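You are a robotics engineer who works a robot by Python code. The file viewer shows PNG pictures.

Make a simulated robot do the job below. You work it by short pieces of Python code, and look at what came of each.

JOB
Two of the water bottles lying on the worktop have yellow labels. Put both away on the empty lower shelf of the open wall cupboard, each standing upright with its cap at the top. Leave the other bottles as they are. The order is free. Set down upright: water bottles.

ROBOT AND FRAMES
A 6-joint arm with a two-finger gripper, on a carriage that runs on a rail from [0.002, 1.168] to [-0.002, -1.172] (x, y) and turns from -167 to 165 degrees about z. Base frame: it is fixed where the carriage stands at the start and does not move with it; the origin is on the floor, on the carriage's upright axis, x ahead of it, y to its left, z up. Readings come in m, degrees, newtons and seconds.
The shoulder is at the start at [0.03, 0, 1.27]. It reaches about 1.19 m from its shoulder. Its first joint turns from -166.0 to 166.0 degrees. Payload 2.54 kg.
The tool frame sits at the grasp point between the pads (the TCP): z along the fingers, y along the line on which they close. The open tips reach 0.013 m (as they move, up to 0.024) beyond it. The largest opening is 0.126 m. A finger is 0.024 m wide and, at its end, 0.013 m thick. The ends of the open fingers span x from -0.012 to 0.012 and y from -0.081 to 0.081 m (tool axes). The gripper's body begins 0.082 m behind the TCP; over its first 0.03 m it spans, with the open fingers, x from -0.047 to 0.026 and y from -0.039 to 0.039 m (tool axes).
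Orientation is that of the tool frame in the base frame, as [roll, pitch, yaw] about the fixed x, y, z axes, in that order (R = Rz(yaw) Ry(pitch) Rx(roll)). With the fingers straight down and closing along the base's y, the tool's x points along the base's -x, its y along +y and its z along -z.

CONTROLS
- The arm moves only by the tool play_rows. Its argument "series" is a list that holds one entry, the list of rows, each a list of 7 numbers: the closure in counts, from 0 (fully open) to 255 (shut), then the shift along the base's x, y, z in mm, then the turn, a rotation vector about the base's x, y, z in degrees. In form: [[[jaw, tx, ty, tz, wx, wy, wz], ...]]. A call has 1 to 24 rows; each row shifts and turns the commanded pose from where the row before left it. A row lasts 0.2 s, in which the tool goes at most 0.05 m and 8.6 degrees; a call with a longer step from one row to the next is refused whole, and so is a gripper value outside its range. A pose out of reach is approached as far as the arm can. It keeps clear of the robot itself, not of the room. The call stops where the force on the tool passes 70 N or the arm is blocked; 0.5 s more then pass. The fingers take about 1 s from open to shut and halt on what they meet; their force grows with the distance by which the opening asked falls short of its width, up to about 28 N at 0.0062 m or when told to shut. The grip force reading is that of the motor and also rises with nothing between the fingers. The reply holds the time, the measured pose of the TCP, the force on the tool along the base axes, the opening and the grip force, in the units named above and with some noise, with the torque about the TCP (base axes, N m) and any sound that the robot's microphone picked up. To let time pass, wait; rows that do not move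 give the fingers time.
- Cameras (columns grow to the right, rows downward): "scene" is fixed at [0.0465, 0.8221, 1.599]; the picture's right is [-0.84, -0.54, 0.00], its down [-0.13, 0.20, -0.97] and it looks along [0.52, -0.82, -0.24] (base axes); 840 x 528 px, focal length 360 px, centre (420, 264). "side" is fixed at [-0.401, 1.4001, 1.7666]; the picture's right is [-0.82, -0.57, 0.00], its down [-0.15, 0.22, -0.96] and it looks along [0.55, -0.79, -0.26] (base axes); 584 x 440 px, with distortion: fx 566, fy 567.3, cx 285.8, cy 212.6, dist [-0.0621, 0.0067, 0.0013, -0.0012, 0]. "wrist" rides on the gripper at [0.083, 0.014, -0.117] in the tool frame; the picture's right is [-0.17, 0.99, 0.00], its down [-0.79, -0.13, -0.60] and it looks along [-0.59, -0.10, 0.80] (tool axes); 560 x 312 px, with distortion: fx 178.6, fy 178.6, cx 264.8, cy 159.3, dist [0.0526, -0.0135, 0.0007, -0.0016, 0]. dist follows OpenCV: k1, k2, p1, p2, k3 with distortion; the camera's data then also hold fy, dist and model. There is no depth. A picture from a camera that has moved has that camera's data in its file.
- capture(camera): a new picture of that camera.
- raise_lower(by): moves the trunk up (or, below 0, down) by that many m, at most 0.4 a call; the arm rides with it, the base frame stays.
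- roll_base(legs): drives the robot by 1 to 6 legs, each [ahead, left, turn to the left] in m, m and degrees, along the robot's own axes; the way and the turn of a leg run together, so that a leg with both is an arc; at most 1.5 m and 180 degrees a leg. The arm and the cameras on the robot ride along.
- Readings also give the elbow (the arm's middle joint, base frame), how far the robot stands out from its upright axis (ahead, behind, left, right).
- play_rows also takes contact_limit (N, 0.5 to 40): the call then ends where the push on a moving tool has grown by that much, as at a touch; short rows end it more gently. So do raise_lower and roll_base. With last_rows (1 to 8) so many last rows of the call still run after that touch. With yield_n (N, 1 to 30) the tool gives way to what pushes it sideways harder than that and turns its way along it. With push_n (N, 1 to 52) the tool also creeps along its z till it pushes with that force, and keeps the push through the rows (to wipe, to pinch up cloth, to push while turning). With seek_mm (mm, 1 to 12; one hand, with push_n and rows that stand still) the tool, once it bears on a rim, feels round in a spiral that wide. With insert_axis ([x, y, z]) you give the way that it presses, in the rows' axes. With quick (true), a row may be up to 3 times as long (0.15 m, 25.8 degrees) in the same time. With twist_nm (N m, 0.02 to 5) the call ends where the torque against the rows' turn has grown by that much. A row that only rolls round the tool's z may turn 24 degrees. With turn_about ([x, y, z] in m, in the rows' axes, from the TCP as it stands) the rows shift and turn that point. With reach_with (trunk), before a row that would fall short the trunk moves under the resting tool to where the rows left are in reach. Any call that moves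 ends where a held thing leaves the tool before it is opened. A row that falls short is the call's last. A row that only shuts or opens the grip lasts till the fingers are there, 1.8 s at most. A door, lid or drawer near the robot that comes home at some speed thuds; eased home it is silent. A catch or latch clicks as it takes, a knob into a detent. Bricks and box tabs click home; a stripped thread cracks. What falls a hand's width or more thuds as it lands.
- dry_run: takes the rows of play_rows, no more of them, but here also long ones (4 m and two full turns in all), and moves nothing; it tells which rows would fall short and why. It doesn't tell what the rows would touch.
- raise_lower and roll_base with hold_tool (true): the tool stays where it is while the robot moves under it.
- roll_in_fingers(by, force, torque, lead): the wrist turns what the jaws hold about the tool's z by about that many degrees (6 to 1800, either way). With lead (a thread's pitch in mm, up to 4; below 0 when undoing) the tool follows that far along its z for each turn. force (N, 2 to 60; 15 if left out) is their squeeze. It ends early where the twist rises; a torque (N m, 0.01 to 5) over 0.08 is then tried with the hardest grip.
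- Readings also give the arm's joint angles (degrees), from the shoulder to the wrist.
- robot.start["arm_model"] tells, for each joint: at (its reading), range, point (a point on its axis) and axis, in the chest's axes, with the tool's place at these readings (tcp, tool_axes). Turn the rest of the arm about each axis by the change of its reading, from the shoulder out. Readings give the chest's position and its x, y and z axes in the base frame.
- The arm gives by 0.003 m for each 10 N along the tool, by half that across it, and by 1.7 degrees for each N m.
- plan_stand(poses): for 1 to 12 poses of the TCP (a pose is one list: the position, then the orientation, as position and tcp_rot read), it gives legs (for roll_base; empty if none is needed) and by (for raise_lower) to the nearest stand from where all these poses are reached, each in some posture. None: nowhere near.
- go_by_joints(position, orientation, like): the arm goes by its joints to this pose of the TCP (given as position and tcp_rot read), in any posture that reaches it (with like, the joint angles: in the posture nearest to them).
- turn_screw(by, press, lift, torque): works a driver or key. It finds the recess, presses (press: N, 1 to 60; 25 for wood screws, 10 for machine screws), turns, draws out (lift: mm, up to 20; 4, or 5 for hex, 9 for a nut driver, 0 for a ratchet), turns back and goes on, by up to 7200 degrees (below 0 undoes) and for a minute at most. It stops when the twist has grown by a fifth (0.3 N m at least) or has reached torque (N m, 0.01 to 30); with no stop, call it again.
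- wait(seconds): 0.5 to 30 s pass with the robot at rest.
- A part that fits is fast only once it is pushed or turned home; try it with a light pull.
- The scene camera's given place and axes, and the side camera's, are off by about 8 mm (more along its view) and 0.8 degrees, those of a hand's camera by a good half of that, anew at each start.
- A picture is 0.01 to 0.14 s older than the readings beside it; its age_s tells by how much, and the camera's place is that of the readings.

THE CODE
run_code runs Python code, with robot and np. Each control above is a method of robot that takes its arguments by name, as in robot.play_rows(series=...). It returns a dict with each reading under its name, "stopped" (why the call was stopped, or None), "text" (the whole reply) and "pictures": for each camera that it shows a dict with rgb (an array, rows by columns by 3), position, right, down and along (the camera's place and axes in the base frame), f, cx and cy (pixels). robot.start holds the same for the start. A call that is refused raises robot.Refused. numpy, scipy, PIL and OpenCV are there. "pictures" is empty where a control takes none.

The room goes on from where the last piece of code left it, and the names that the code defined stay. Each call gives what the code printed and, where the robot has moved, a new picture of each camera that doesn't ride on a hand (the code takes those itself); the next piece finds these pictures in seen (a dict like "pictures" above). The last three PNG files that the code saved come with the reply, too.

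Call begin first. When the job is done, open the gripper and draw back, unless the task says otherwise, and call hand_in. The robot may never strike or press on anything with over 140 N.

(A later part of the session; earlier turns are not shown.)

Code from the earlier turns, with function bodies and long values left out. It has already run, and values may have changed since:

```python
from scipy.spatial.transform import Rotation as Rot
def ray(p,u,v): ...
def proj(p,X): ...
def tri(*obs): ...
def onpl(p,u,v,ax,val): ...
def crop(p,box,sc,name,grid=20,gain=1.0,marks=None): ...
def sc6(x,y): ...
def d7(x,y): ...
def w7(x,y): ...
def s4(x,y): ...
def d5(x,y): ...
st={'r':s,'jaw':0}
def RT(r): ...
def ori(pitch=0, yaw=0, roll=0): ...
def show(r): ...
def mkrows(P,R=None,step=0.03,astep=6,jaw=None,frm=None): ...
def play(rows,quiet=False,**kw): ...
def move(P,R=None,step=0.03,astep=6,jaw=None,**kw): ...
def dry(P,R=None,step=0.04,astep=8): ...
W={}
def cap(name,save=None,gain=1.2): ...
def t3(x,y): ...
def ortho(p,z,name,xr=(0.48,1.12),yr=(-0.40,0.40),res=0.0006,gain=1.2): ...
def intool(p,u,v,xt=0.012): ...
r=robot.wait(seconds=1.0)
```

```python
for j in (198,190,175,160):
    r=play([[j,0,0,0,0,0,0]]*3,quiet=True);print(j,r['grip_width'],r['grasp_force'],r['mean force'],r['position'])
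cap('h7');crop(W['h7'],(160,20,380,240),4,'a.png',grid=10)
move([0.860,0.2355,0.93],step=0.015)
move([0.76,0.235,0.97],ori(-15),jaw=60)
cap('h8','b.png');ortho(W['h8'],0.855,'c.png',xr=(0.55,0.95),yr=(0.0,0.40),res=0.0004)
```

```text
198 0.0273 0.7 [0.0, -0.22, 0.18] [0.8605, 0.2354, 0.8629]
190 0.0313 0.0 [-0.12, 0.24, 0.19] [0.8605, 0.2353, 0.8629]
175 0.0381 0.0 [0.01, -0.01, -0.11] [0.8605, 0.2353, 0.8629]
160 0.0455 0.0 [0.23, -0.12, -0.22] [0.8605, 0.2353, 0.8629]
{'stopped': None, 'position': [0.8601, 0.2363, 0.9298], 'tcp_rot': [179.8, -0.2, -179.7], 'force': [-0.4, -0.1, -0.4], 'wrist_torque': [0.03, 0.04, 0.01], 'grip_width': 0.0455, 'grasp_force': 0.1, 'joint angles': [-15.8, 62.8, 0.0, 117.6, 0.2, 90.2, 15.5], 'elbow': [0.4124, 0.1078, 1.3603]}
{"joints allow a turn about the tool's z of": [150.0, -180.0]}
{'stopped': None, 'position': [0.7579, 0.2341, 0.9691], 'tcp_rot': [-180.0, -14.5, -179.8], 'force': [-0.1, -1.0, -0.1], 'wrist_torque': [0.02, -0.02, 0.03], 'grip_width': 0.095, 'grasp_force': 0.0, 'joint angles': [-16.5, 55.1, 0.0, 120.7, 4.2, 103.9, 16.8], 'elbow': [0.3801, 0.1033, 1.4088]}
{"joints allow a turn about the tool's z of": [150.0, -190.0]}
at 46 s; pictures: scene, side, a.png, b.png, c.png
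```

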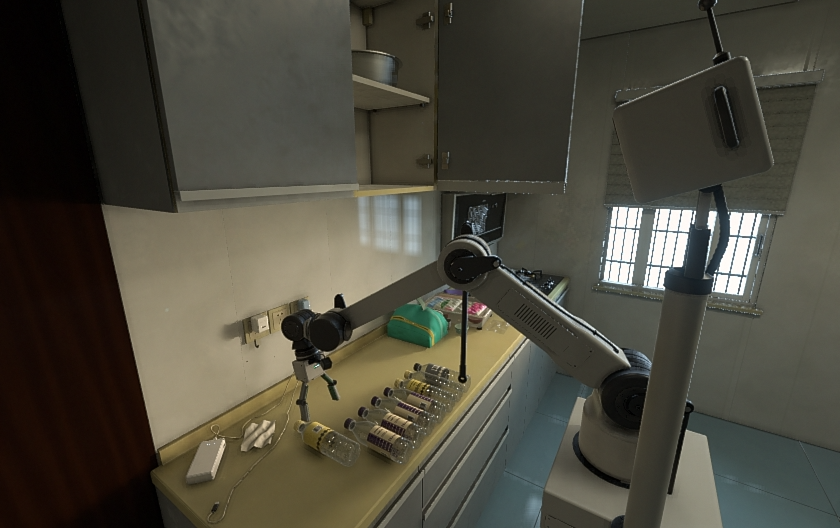

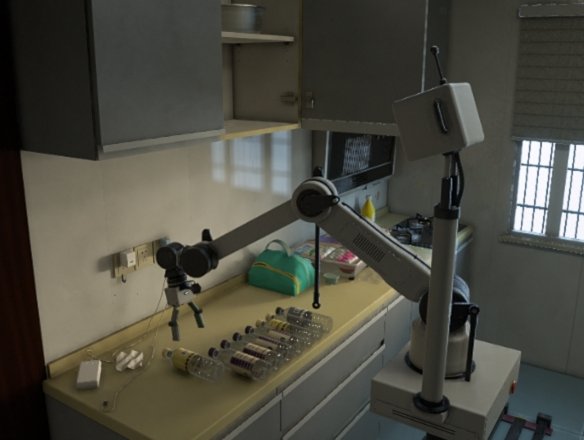

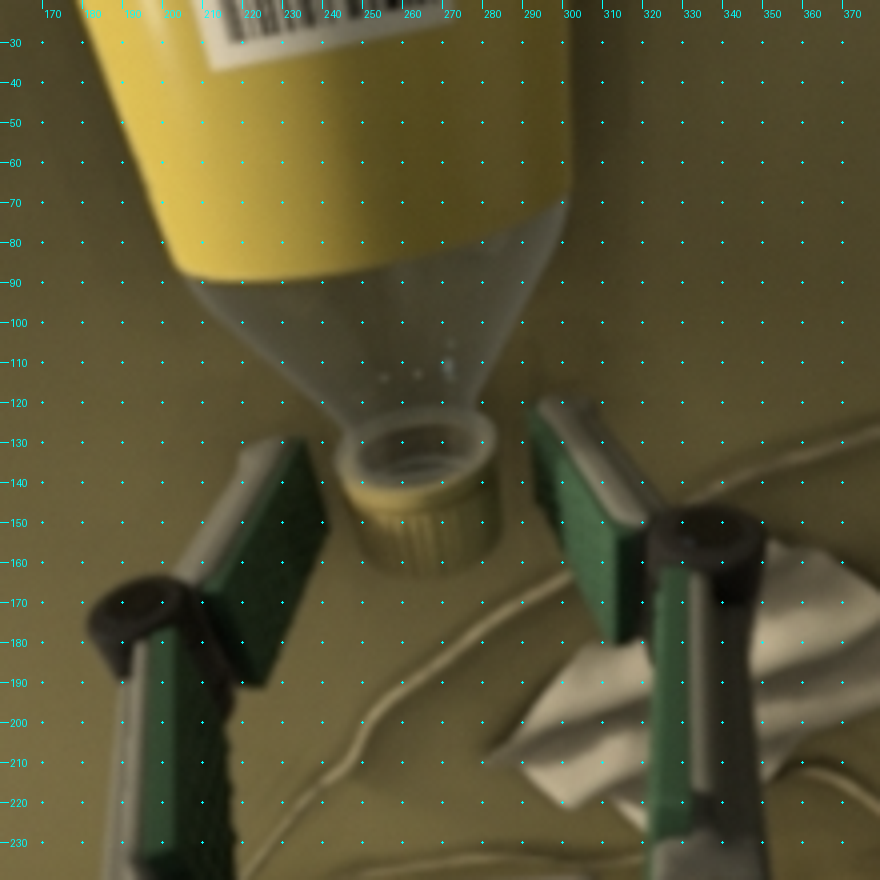

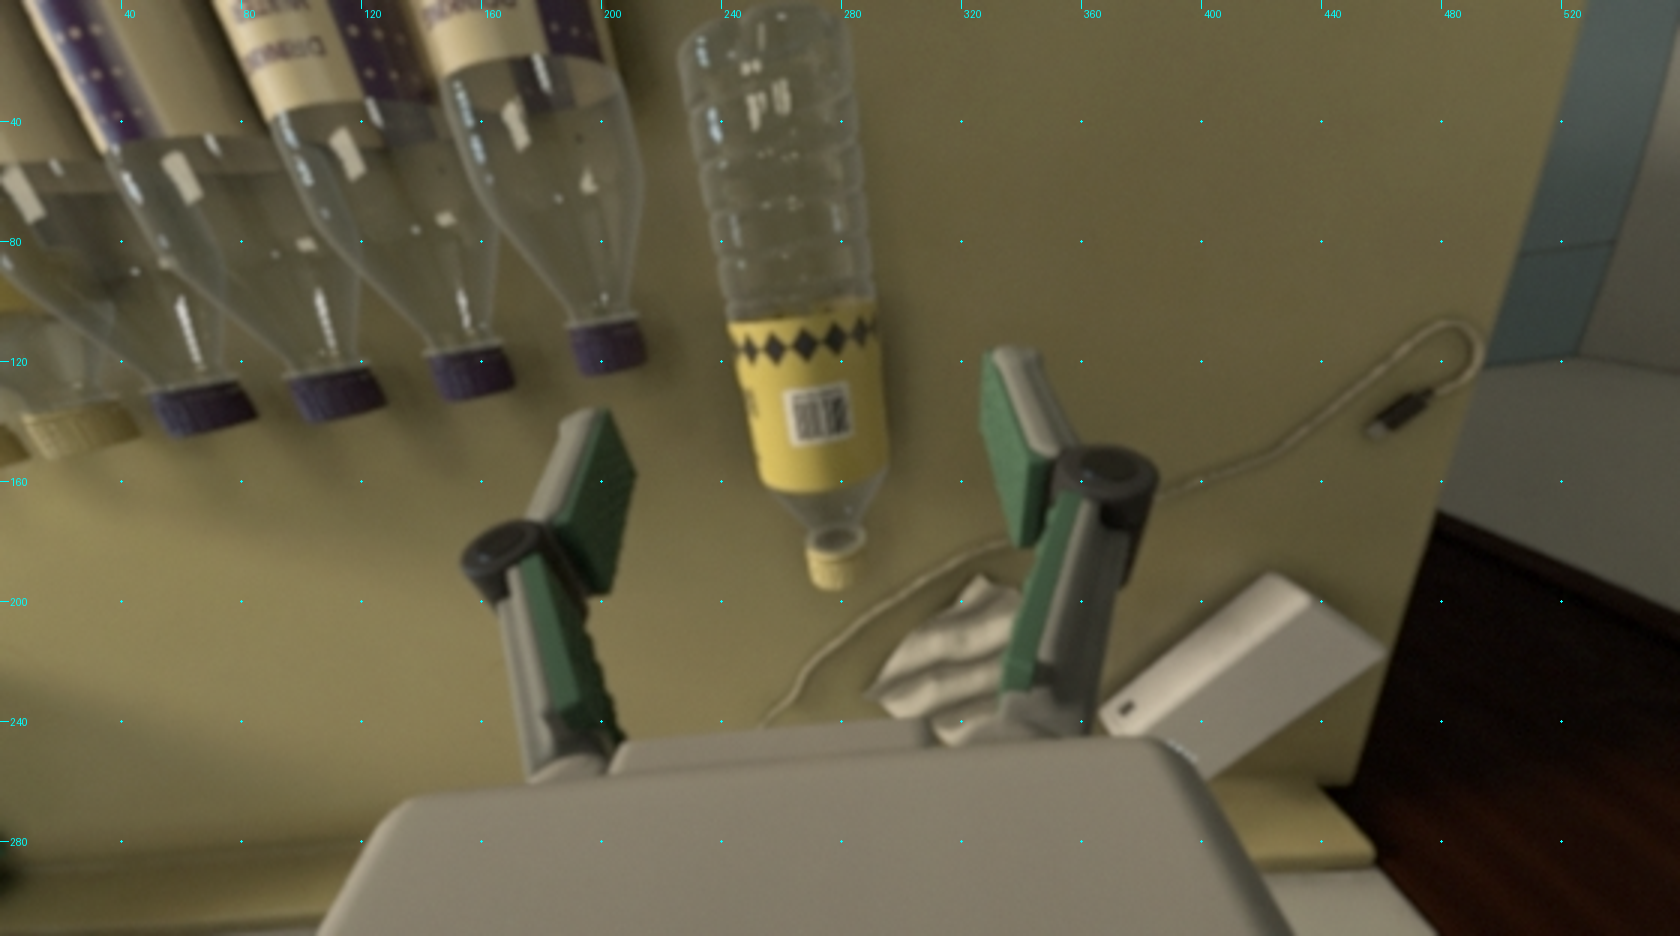

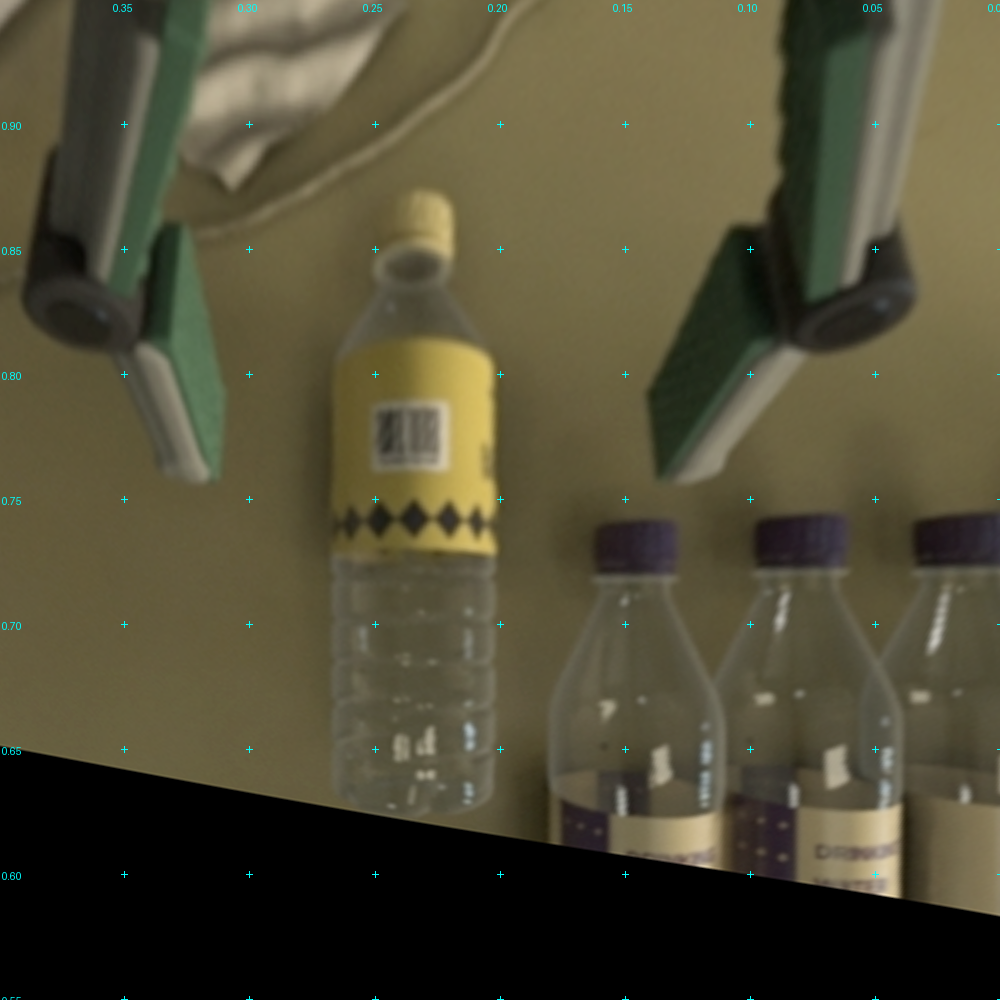

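```python
move([0.762,0.2338,0.915],ori(-15),jaw=80,step=0.015)
move([0.754,0.2338,0.856],ori(-15),step=0.005,contact_limit=4)
cap('g1','a.png')
```

```text
{'stopped': None, 'position': [0.7617, 0.234, 0.9137], 'tcp_rot': [-179.8, -15.0, 179.6], 'force': [0.0, 0.0, -0.4], 'wrist_torque': [0.02, -0.07, 0.0], 'grip_width': 0.0851, 'grasp_force': 0.1, 'joint angles': [-16.4, 59.9, 0.0, 124.4, 4.2, 104.4, 17.3], 'elbow': [0.4011, 0.1086, 1.3749]}
{"joints allow a turn about the tool's z of": [150.0, -190.0]}
{'stopped': None, 'position': [0.7575, 0.2346, 0.8572], 'tcp_rot': [179.8, -15.3, -179.8], 'force': [-1.2, -0.4, 0.5], 'wrist_torque': [-0.02, -0.05, 0.0], 'grip_width': 0.0851, 'grasp_force': 0.0, 'joint angles': [-16.5, 64.3, 0.0, 129.1, 4.6, 104.6, 16.8], 'elbow': [0.4173, 0.1151, 1.3459]}
{"joints allow a turn about the tool's z of": [150.0, -190.0]}
at 50 s; pictures: scene, side, a.png
```

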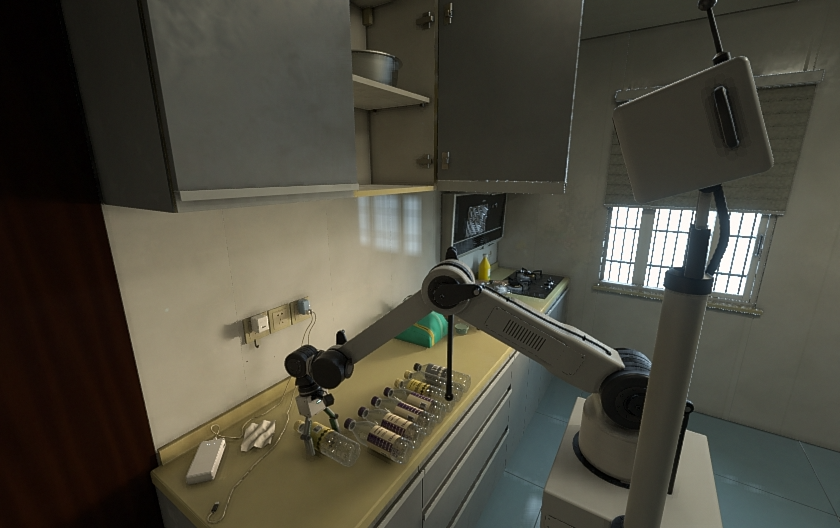

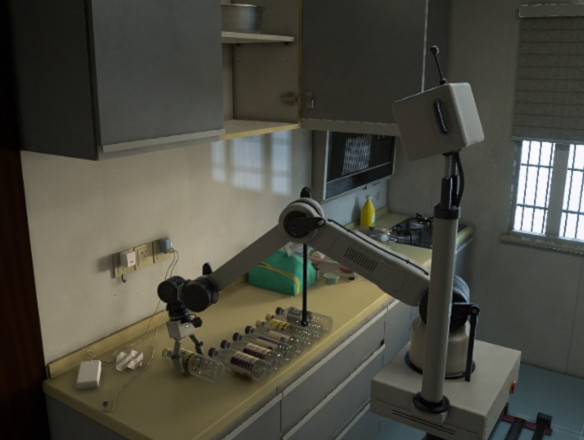

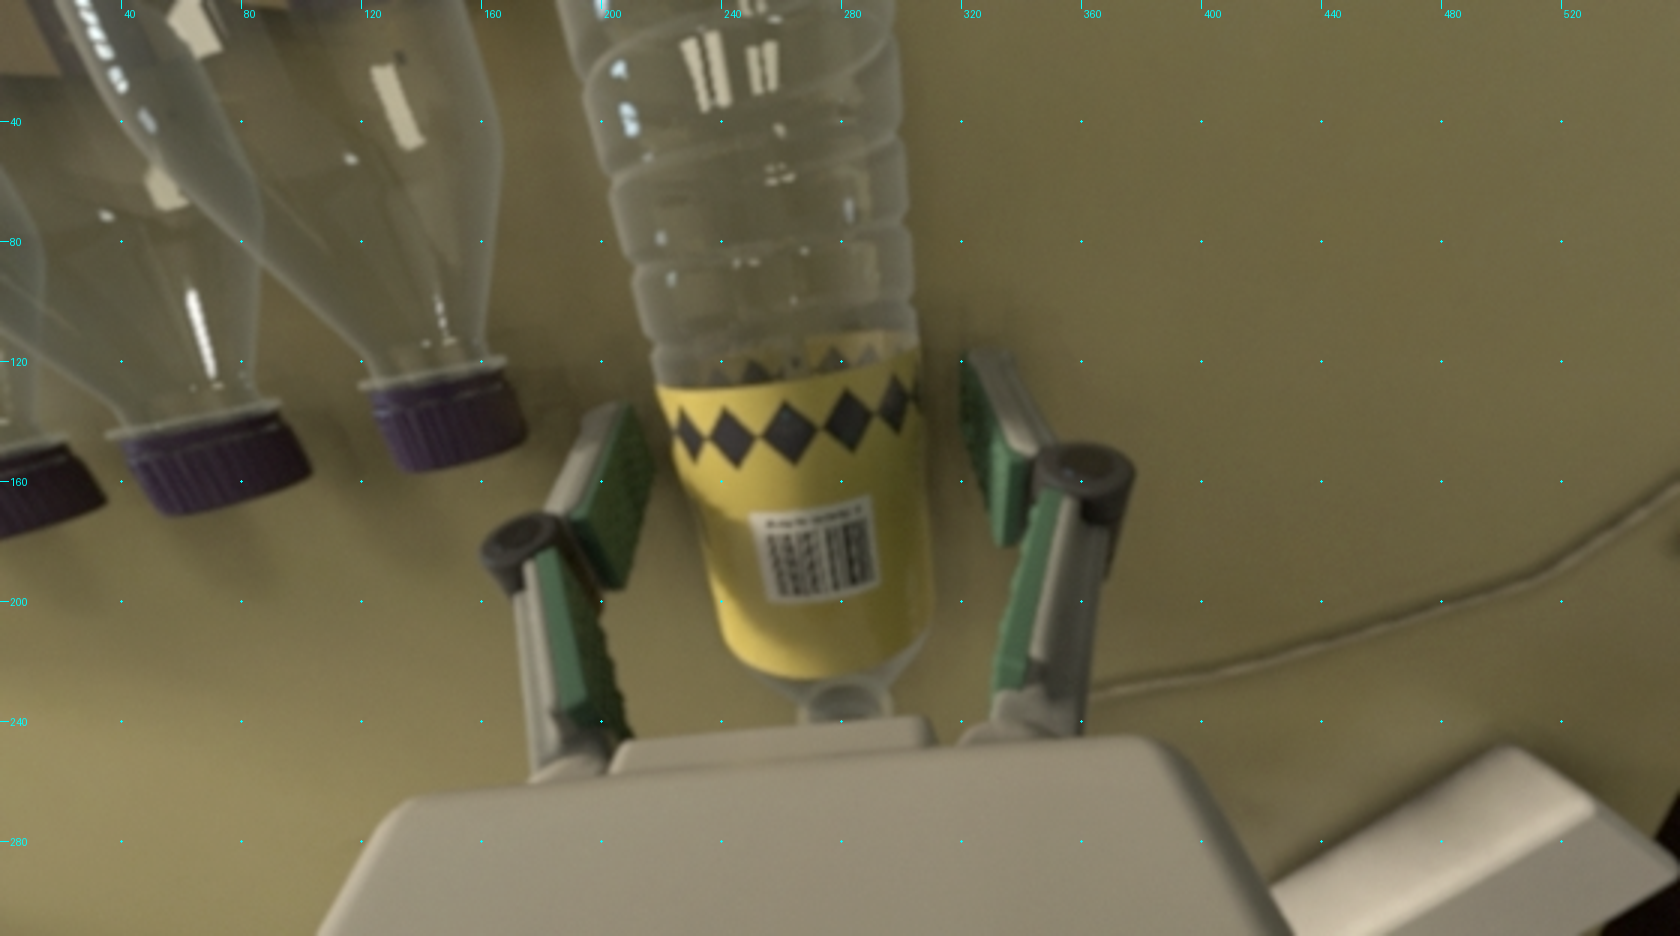

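```python
f0=robot.wait(seconds=1.5);print('f0',f0['force'],f0['wrist_torque'])
for j in (110,118,125,130,134,138):
    r=play([[j,0,0,0,0,0,0]]*2,quiet=True);print(j,r['grip_width'],r['grasp_force'],r['mean force'],r['position'])
    if r['grasp_force']>13: break
G1=dict(P=np.array(r['position']),R=RT(r));cap('g2')
play([[st['jaw'],0,0,5,0,0,0]]*6)
r=robot.wait(seconds=1.5);st['r']=r;print(r['force'],r['wrist_torque'])
cap('g3','a.png')
```

```text
f0 [-0.2, 0.3, 0.1] [0.03, 0.06, -0.01]
110 0.0702 0.1 [0.13, 0.24, 0.0] [0.7575, 0.2347, 0.8573]
118 0.0668 0.2 [-0.02, -0.09, -0.35] [0.7575, 0.2347, 0.8573]
125 0.0631 0.1 [-0.04, 0.03, -0.19] [0.7575, 0.2347, 0.8573]
130 0.0602 0.3 [-0.11, -0.26, -0.32] [0.7575, 0.2347, 0.8572]
134 0.0588 3.9 [-0.12, -0.27, 0.3] [0.7575, 0.2347, 0.8573]
138 0.0578 7.7 [-0.01, 0.39, 0.05] [0.7575, 0.2347, 0.8573]
{'stopped': None, 'position': [0.7569, 0.235, 0.8867], 'tcp_rot': [179.8, -15.3, -179.8], 'force': [0.3, -0.2, -0.7], 'wrist_torque': [0.0, 0.01, -0.01], 'grip_width': 0.0578, 'grasp_force': 8.5, 'joint angles': [-16.5, 61.7, 0.0, 127.2, 4.6, 104.6, 16.9], 'elbow': [0.4088, 0.1104, 1.3613]}
{"joints allow a turn about the tool's z of": [150.0, -190.0]}
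[1.0, 0.1, 0.2] [-0.02, 0.0, 0.0]
at 59 s; pictures: scene, side, a.png
```

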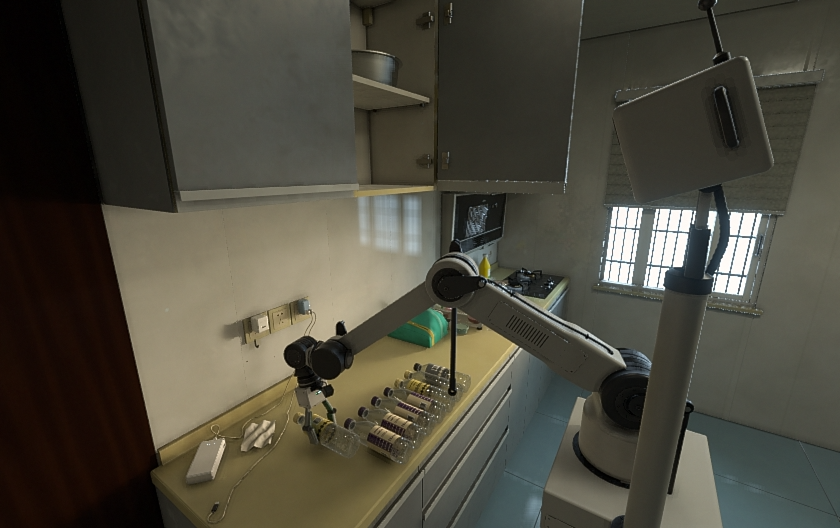

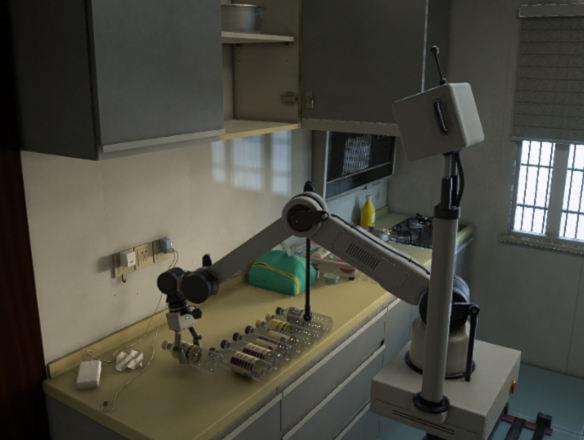

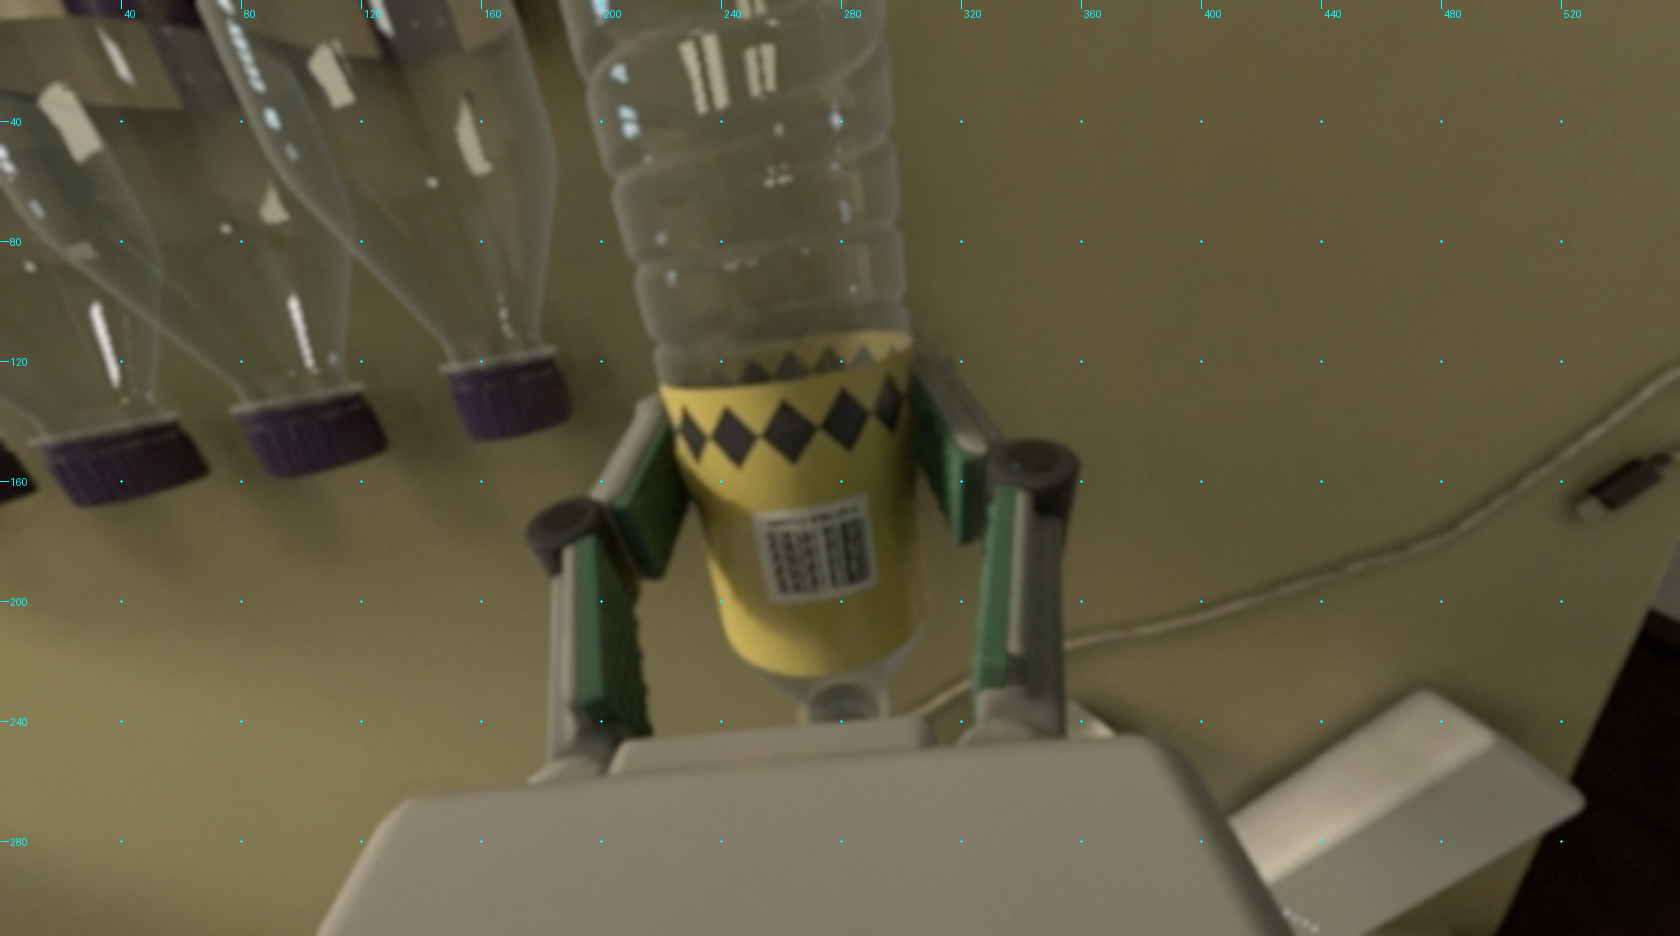

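```python
print('door edge',onpl(W['c2'],*t3(463,353),2,1.53),onpl(W['c2'],*t3(60,62),2,1.53),onpl(W['c3'],*t3(350,234),2,1.53),onpl(W['c3'],*t3(10,105),2,1.53))
print('door hinge plate',tri((W['c1'],*t3(105,527)),(W['c3'],*t3(343,430)),(W['c4'],*t3(85,502)),(W['c2'],*t3(408,480))))
move([0.74,0.23,1.0],step=0.02)
move([0.62,0.05,1.25],ori(10),step=0.03,astep=4)
move([0.60,-0.12,1.50],ori(35),step=0.03,astep=4)
RP=Rot.from_euler('y',-90,degrees=True)*G1['R']
print(RP.as_euler('xyz',degrees=True))
dry([0.62,-0.20,1.70],RP)
```

```text
door edge [ 0.7414 -0.4019  1.53  ] [ 0.5374 -0.4016  1.53  ] [ 0.7432 -0.4011  1.53  ] [ 0.6148 -0.3979  1.53  ]
door hinge plate (array([ 0.7052, -0.3978,  1.6403]), [0.0017, 0.0009, 0.0015, 0.0005])
{'stopped': None, 'position': [0.7395, 0.2309, 1.0009], 'tcp_rot': [179.8, -15.2, -179.7], 'force': [0.1, -0.7, 0.6], 'wrist_torque': [0.0, -0.01, -0.01], 'grip_width': 0.0578, 'grasp_force': 7.8, 'joint angles': [-16.6, 50.9, 0.0, 119.9, 4.6, 104.5, 17.0], 'elbow': [0.3638, 0.0999, 1.4328]}
{"joints allow a turn about the tool's z of": [150.0, -190.0]}
{'stopped': None, 'position': [0.6202, 0.0492, 1.2497], 'tcp_rot': [179.9, 9.9, 179.9], 'force': [-0.1, -1.2, -0.8], 'wrist_torque': [-0.02, 0.01, 0.0], 'grip_width': 0.0578, 'grasp_force': 8.2, 'joint angles': [-5.1, 7.0, 0.0, 106.0, -0.8, 80.2, 5.3], 'elbow': [0.087, 0.0048, 1.5951]}
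{"joints allow a turn about the tool's z of": [160.0, -170.0]}
{'stopped': None, 'position': [0.6015, -0.1205, 1.4989], 'tcp_rot': [-179.9, 34.7, -179.7], 'force': [0.0, 0.3, -0.5], 'wrist_torque': [0.01, -0.01, 0.01], 'grip_width': 0.0578, 'grasp_force': 7.9, 'joint angles': [15.5, -6.1, 0.0, 76.4, 10.5, 56.8, -18.9], 'elbow': [-0.0157, 0.014, 1.597]}
{"joints allow a turn about the tool's z of": [190.0, -150.0]}
[-179.4421009    74.69872408 -179.26896429]
every row is in reach
at 66 s; pictures: scene, side
```

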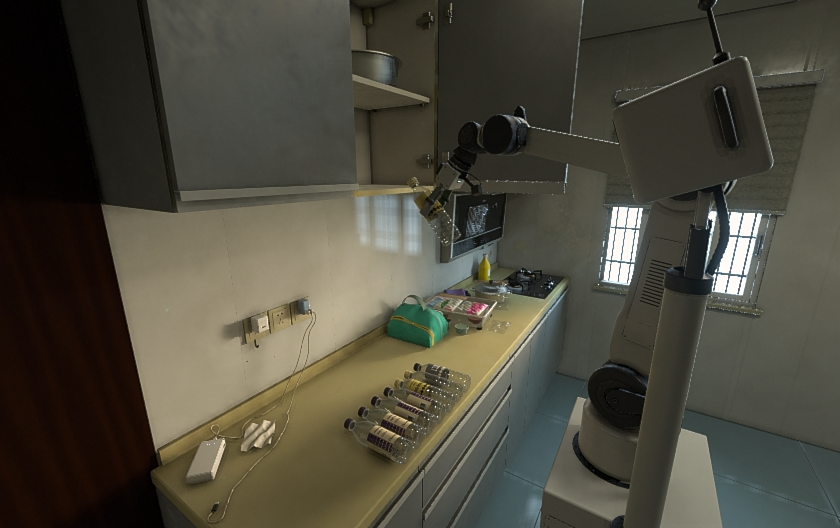

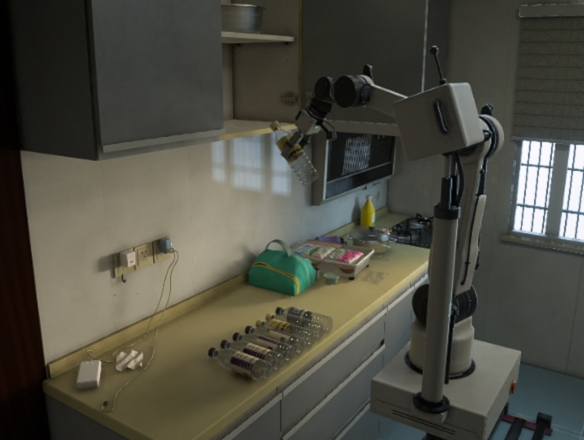

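```python
move([0.64,-0.15,1.70],RP,step=0.02,astep=3)
cap('u1','a.png',1.4)
S=robot.capture(camera='scene')['pictures']['scene']
crop(S,(370,70,500,230),7,'b.png',grid=10,gain=1.6)
```

```text
{'stopped': None, 'position': [0.639, -0.1505, 1.7033], 'tcp_rot': [-179.8, 74.9, 179.8], 'force': [0.0, -0.2, 0.5], 'wrist_torque': [0.01, 0.0, -0.01], 'grip_width': 0.0578, 'grasp_force': 8.3, 'joint angles': [21.4, -8.5, 0.0, 65.6, 52.9, 25.8, -55.8], 'elbow': [-0.0313, 0.0208, 1.5945]}
{"joints allow a turn about the tool's z of": [230.0, -110.0]}
at 70 s; pictures: scene, side, a.png, b.png
```

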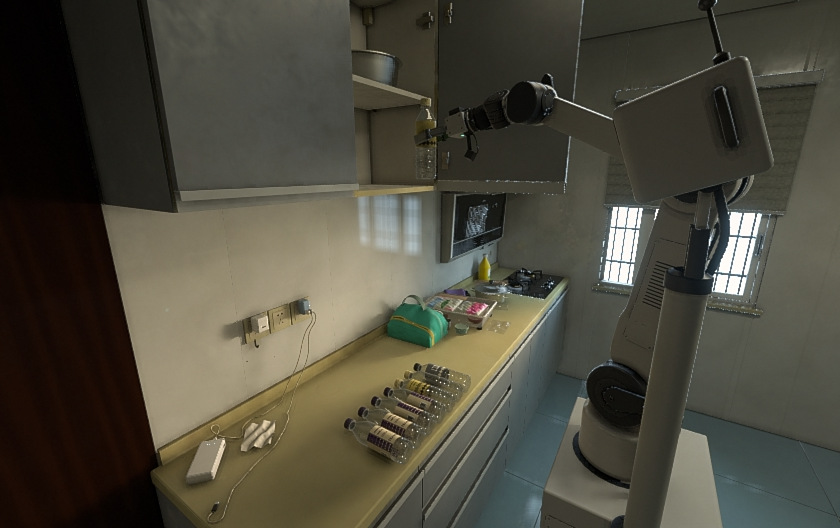

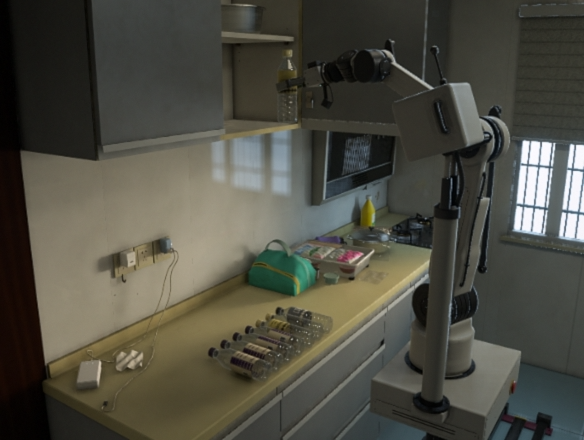

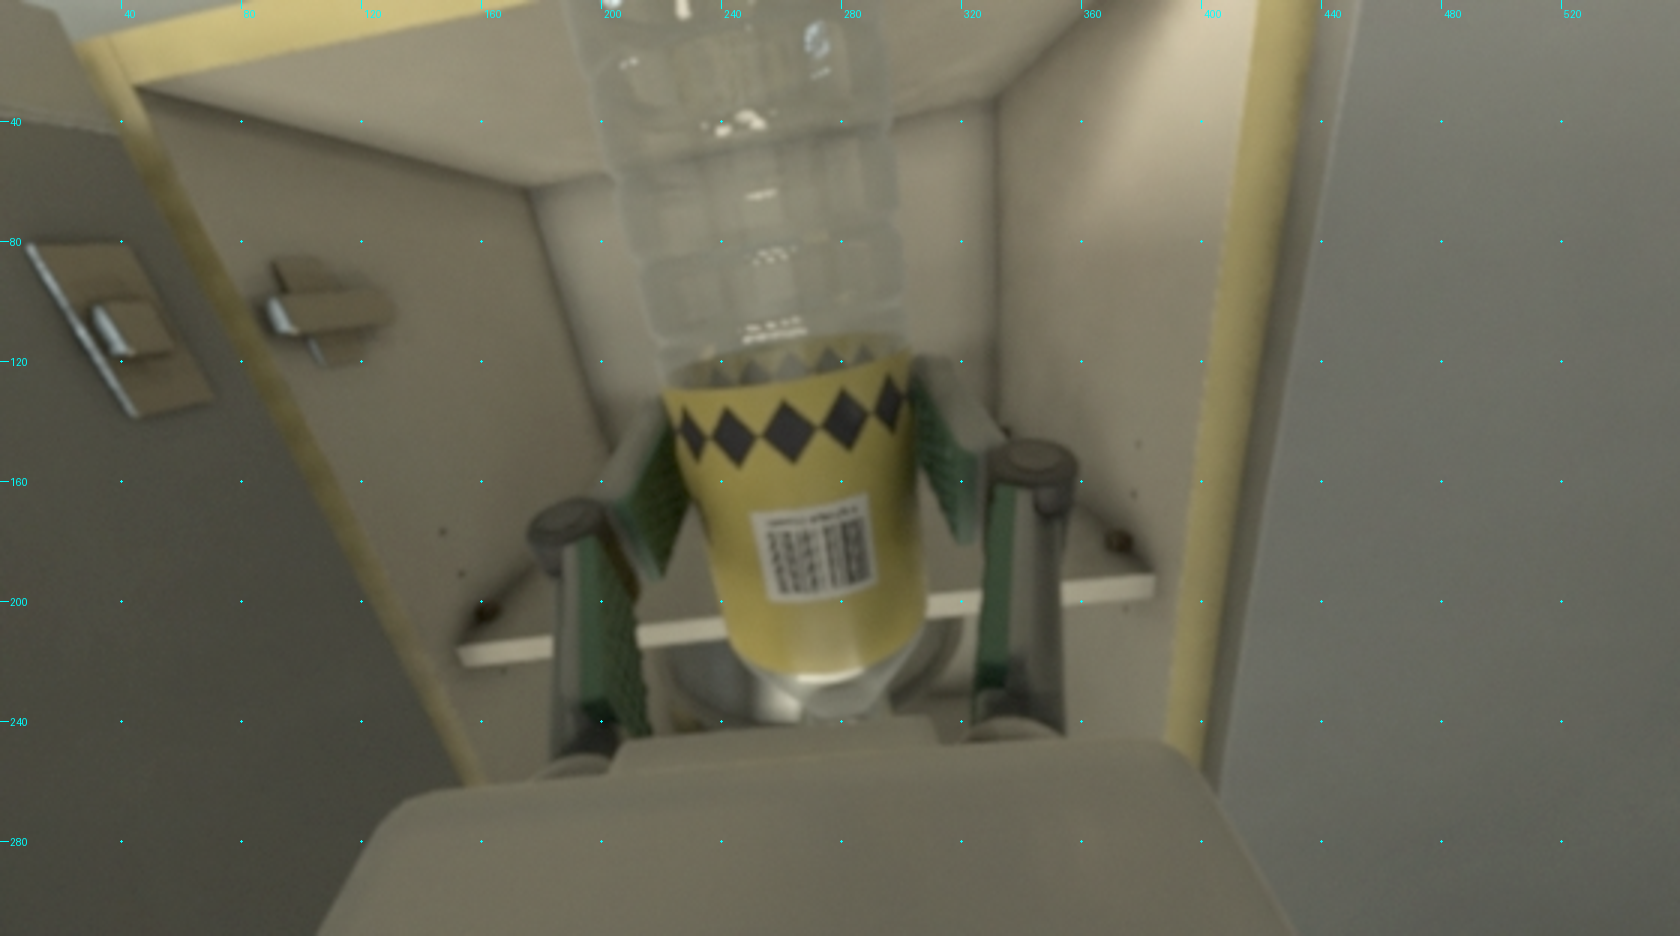

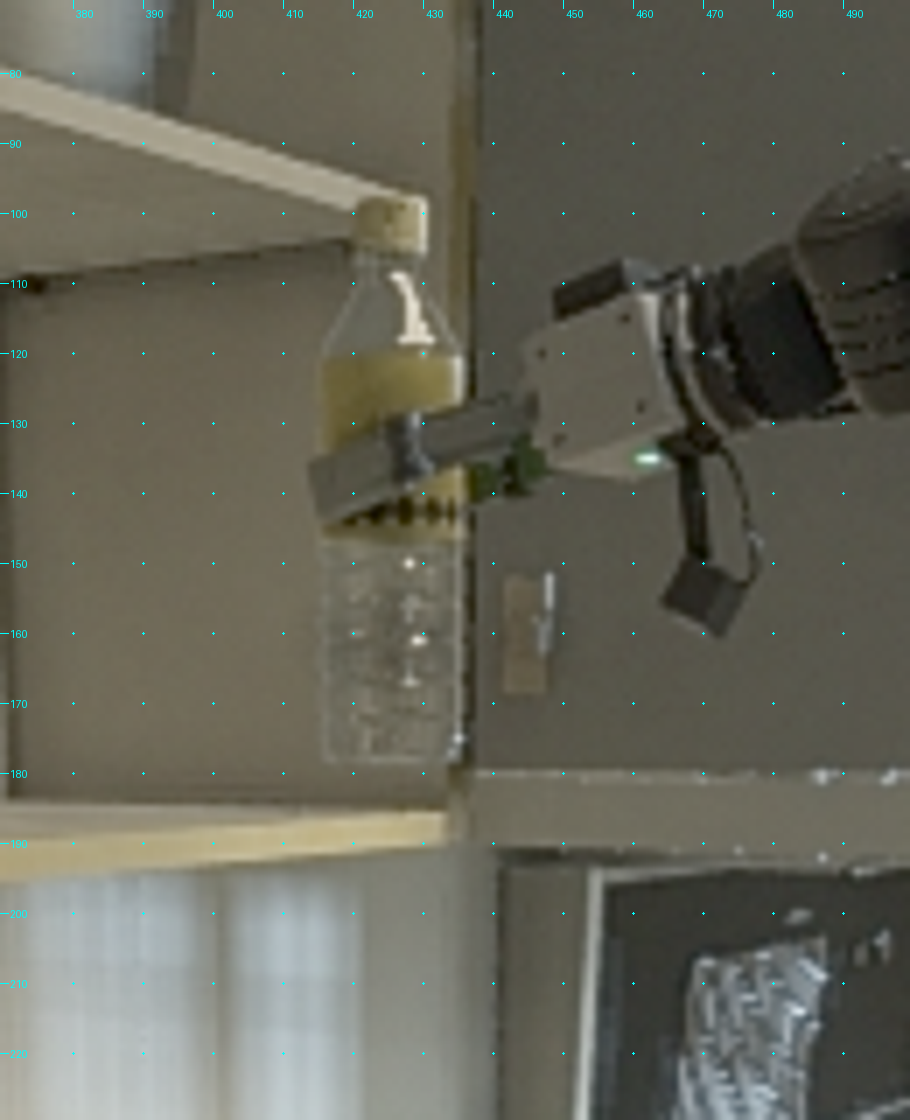

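```python
move([0.70,-0.22,1.697],RP,step=0.015)
move([0.875,-0.245,1.695],RP,step=0.01,contact_limit=5)
cap('u2','a.png',1.4)
S=robot.capture(camera='scene')['pictures']['scene']
crop(S,(345,70,500,230),7,'b.png',grid=10,gain=1.6)
```

```text
{'stopped': None, 'position': [0.6992, -0.2186, 1.6975], 'tcp_rot': [-179.9, 74.8, -179.7], 'force': [0.2, 0.2, 0.5], 'wrist_torque': [0.04, -0.01, 0.0], 'grip_width': 0.0578, 'grasp_force': 8.0, 'joint angles': [26.5, 1.8, 0.0, 67.3, 59.0, 30.5, -62.6], 'elbow': [0.0416, -0.004, 1.6008]}
{"joints allow a turn about the tool's z of": [230.0, -110.0]}
{'stopped': None, 'position': [0.8753, -0.2463, 1.6931], 'tcp_rot': [-179.7, 74.8, -179.1], 'force': [-0.2, -0.1, 0.1], 'wrist_torque': [0.02, -0.03, -0.02], 'grip_width': 0.0578, 'grasp_force': 7.8, 'joint angles': [22.0, 28.1, 0.0, 59.6, 55.0, 27.1, -58.1], 'elbow': [0.224, -0.0791, 1.5466]}
{"joints allow a turn about the tool's z of": [230.0, -110.0]}
at 79 s; pictures: scene, side, a.png, b.png
```

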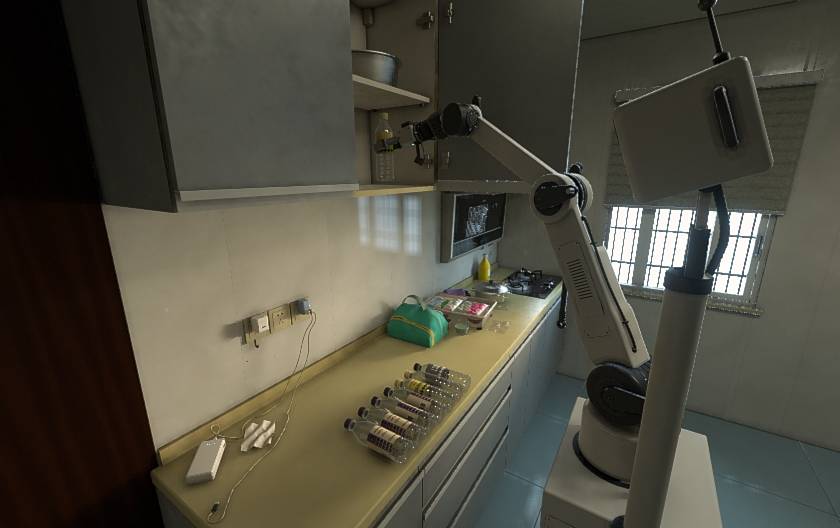

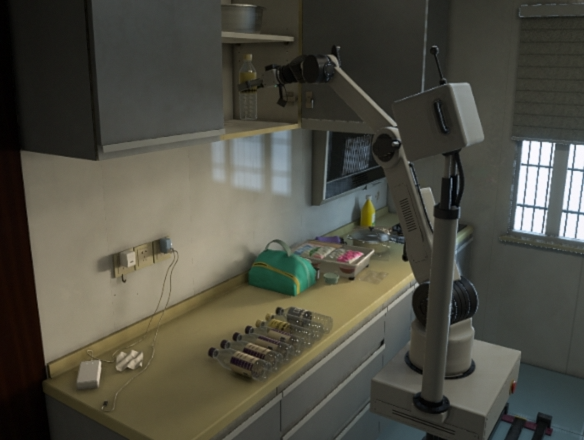

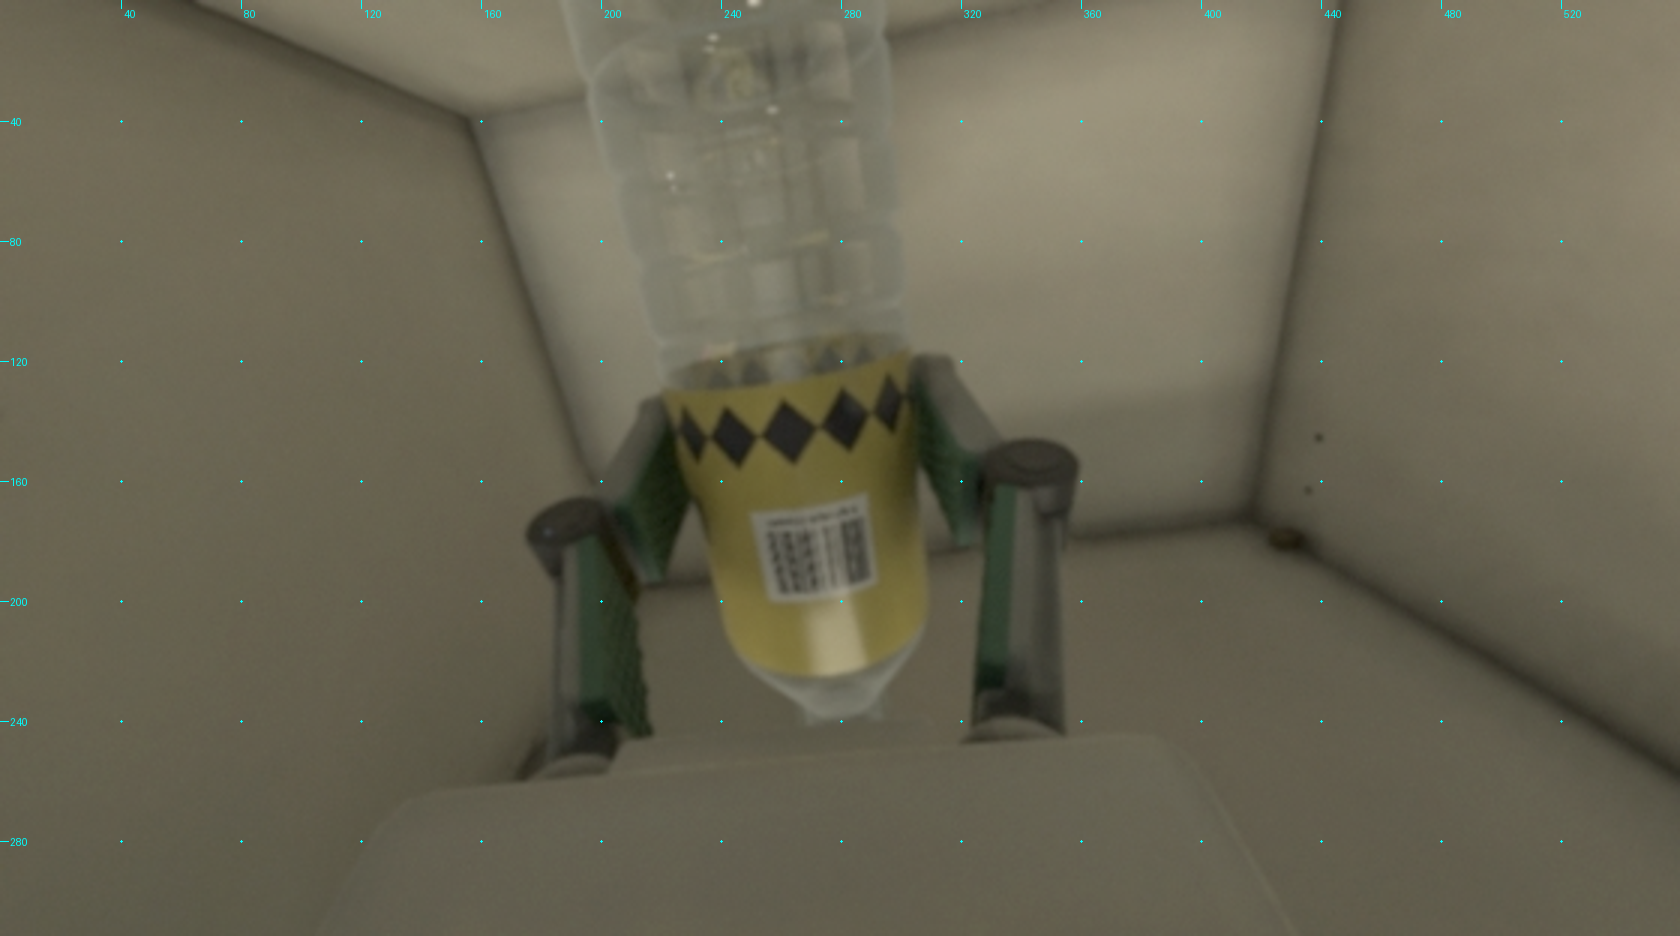

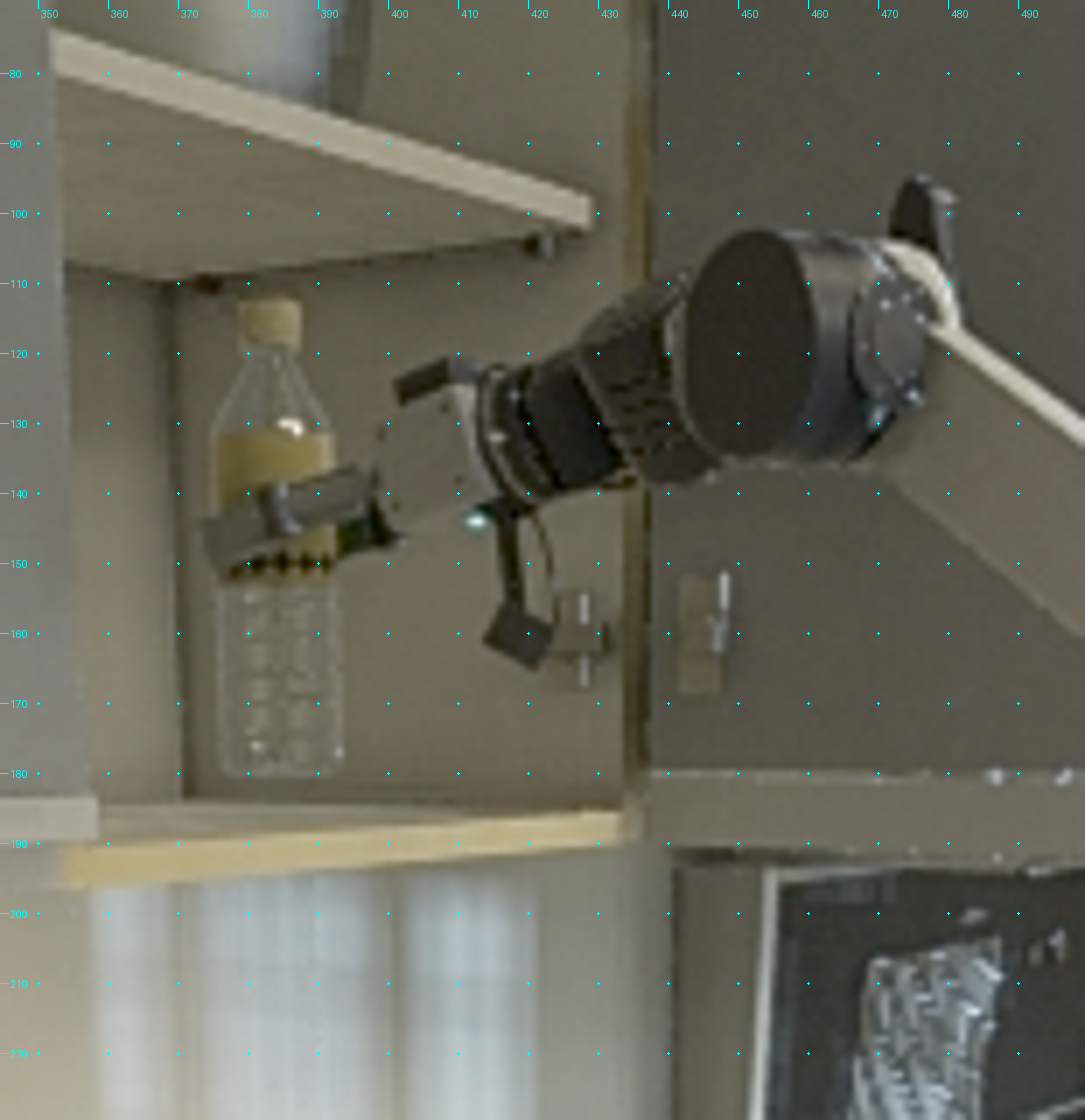

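```python
r=play([[138,0,0,-3,0,0,0]]*4,contact_limit=2.5)
if not r['stopped']: r=play([[138,0,0,-1,0,0,0]]*24,contact_limit=2.0)
print(r['text'])
r=play([[138,0,0,0,0,0,0]]*5)
S=robot.capture(camera='scene')['pictures']['scene']
crop(S,(345,90,450,200),9,'b.png',grid=10,gain=1.6)
```

```text
{'stopped': None, 'position': [0.8753, -0.2466, 1.6832], 'tcp_rot': [-178.8, 74.5, -178.1], 'force': [-0.7, -0.9, 0.0], 'wrist_torque': [0.01, 0.01, 0.06], 'grip_width': 0.0578, 'grasp_force': 7.5, 'joint angles': [21.9, 27.2, 0.0, 61.7, 54.1, 27.2, -57.6], 'elbow': [0.2156, -0.0758, 1.5501]}
{"joints allow a turn about the tool's z of": [230.0, -110.0]}
{'stopped': "stopped in row 14: the force on the tool changed by as much as was asked; the commanded pose now lies on the row's line, as far along as the tool got", 'position': [0.8763, -0.2462, 1.6711], 'tcp_rot': [-178.8, 74.5, -178.2], 'force': [0.4, 0.0, 0.9], 'wrist_torque': [0.0, -0.03, 0.01], 'grip_width': 0.0578, 'grasp_force': 7.5, 'joint angles': [22.0, 26.0, 0.0, 64.0, 54.2, 27.2, -57.6], 'elbow': [0.2111, -0.0709, 1.553]}
{"joints allow a turn about the tool's z of": [230.0, -110.0], 'stopped in row 14': "the force on the tool changed by as much as was asked; the commanded pose now lies on the row's line, as far along as the tool got"}
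clock: 83.7
position: [0.8763, -0.2462, 1.6711]
tcp_rot: [-178.8, 74.5, -178.2]
force: [0.4, 0.0, 0.9]
wrist_torque: [0.0, -0.03, 0.01]
grip_width: 0.0578
grasp_force: 7.5
joint angles: [22.0, 26.0, 0.0, 64.0, 54.2, 27.2, -57.6]
elbow: [0.2111, -0.0709, 1.553]
joints allow a turn about the tool's z of: [230.0, -110.0]
trunk travel left (down, up): [-0.372, 0.118]
robot x, y, heading: [-0.0015, -0.0059, 0.1]
stands out: [0.903, 0.237, 1.398, 1.403]
chest position: [-0.0007, -0.0003, 1.152]
chest axes: [[1.0, 0.0, 0.0], [0.0, 1.0, 0.0], [0.0, 0.0, 1.0]]
stopped in row 14: the force on the tool changed by as much as was asked; the commanded pose now lies on the row's line, as far along as the tool got
{'stopped': None, 'position': [0.8763, -0.2462, 1.6711], 'tcp_rot': [-178.8, 74.5, -178.2], 'force': [-0.2, 0.4, 0.1], 'wrist_torque': [0.02, -0.02, 0.0], 'grip_width': 0.0578, 'grasp_force': 7.8, 'joint angles': [22.0, 26.0, 0.0, 64.0, 54.1, 27.2, -57.6], 'elbow': [0.2111, -0.0709, 1.553]}
{'mean force': [0.12, -0.11, 0.27], "joints allow a turn about the tool's z of": [230.0, -110.0]}
at 85 s; pictures: scene, side, b.png
```

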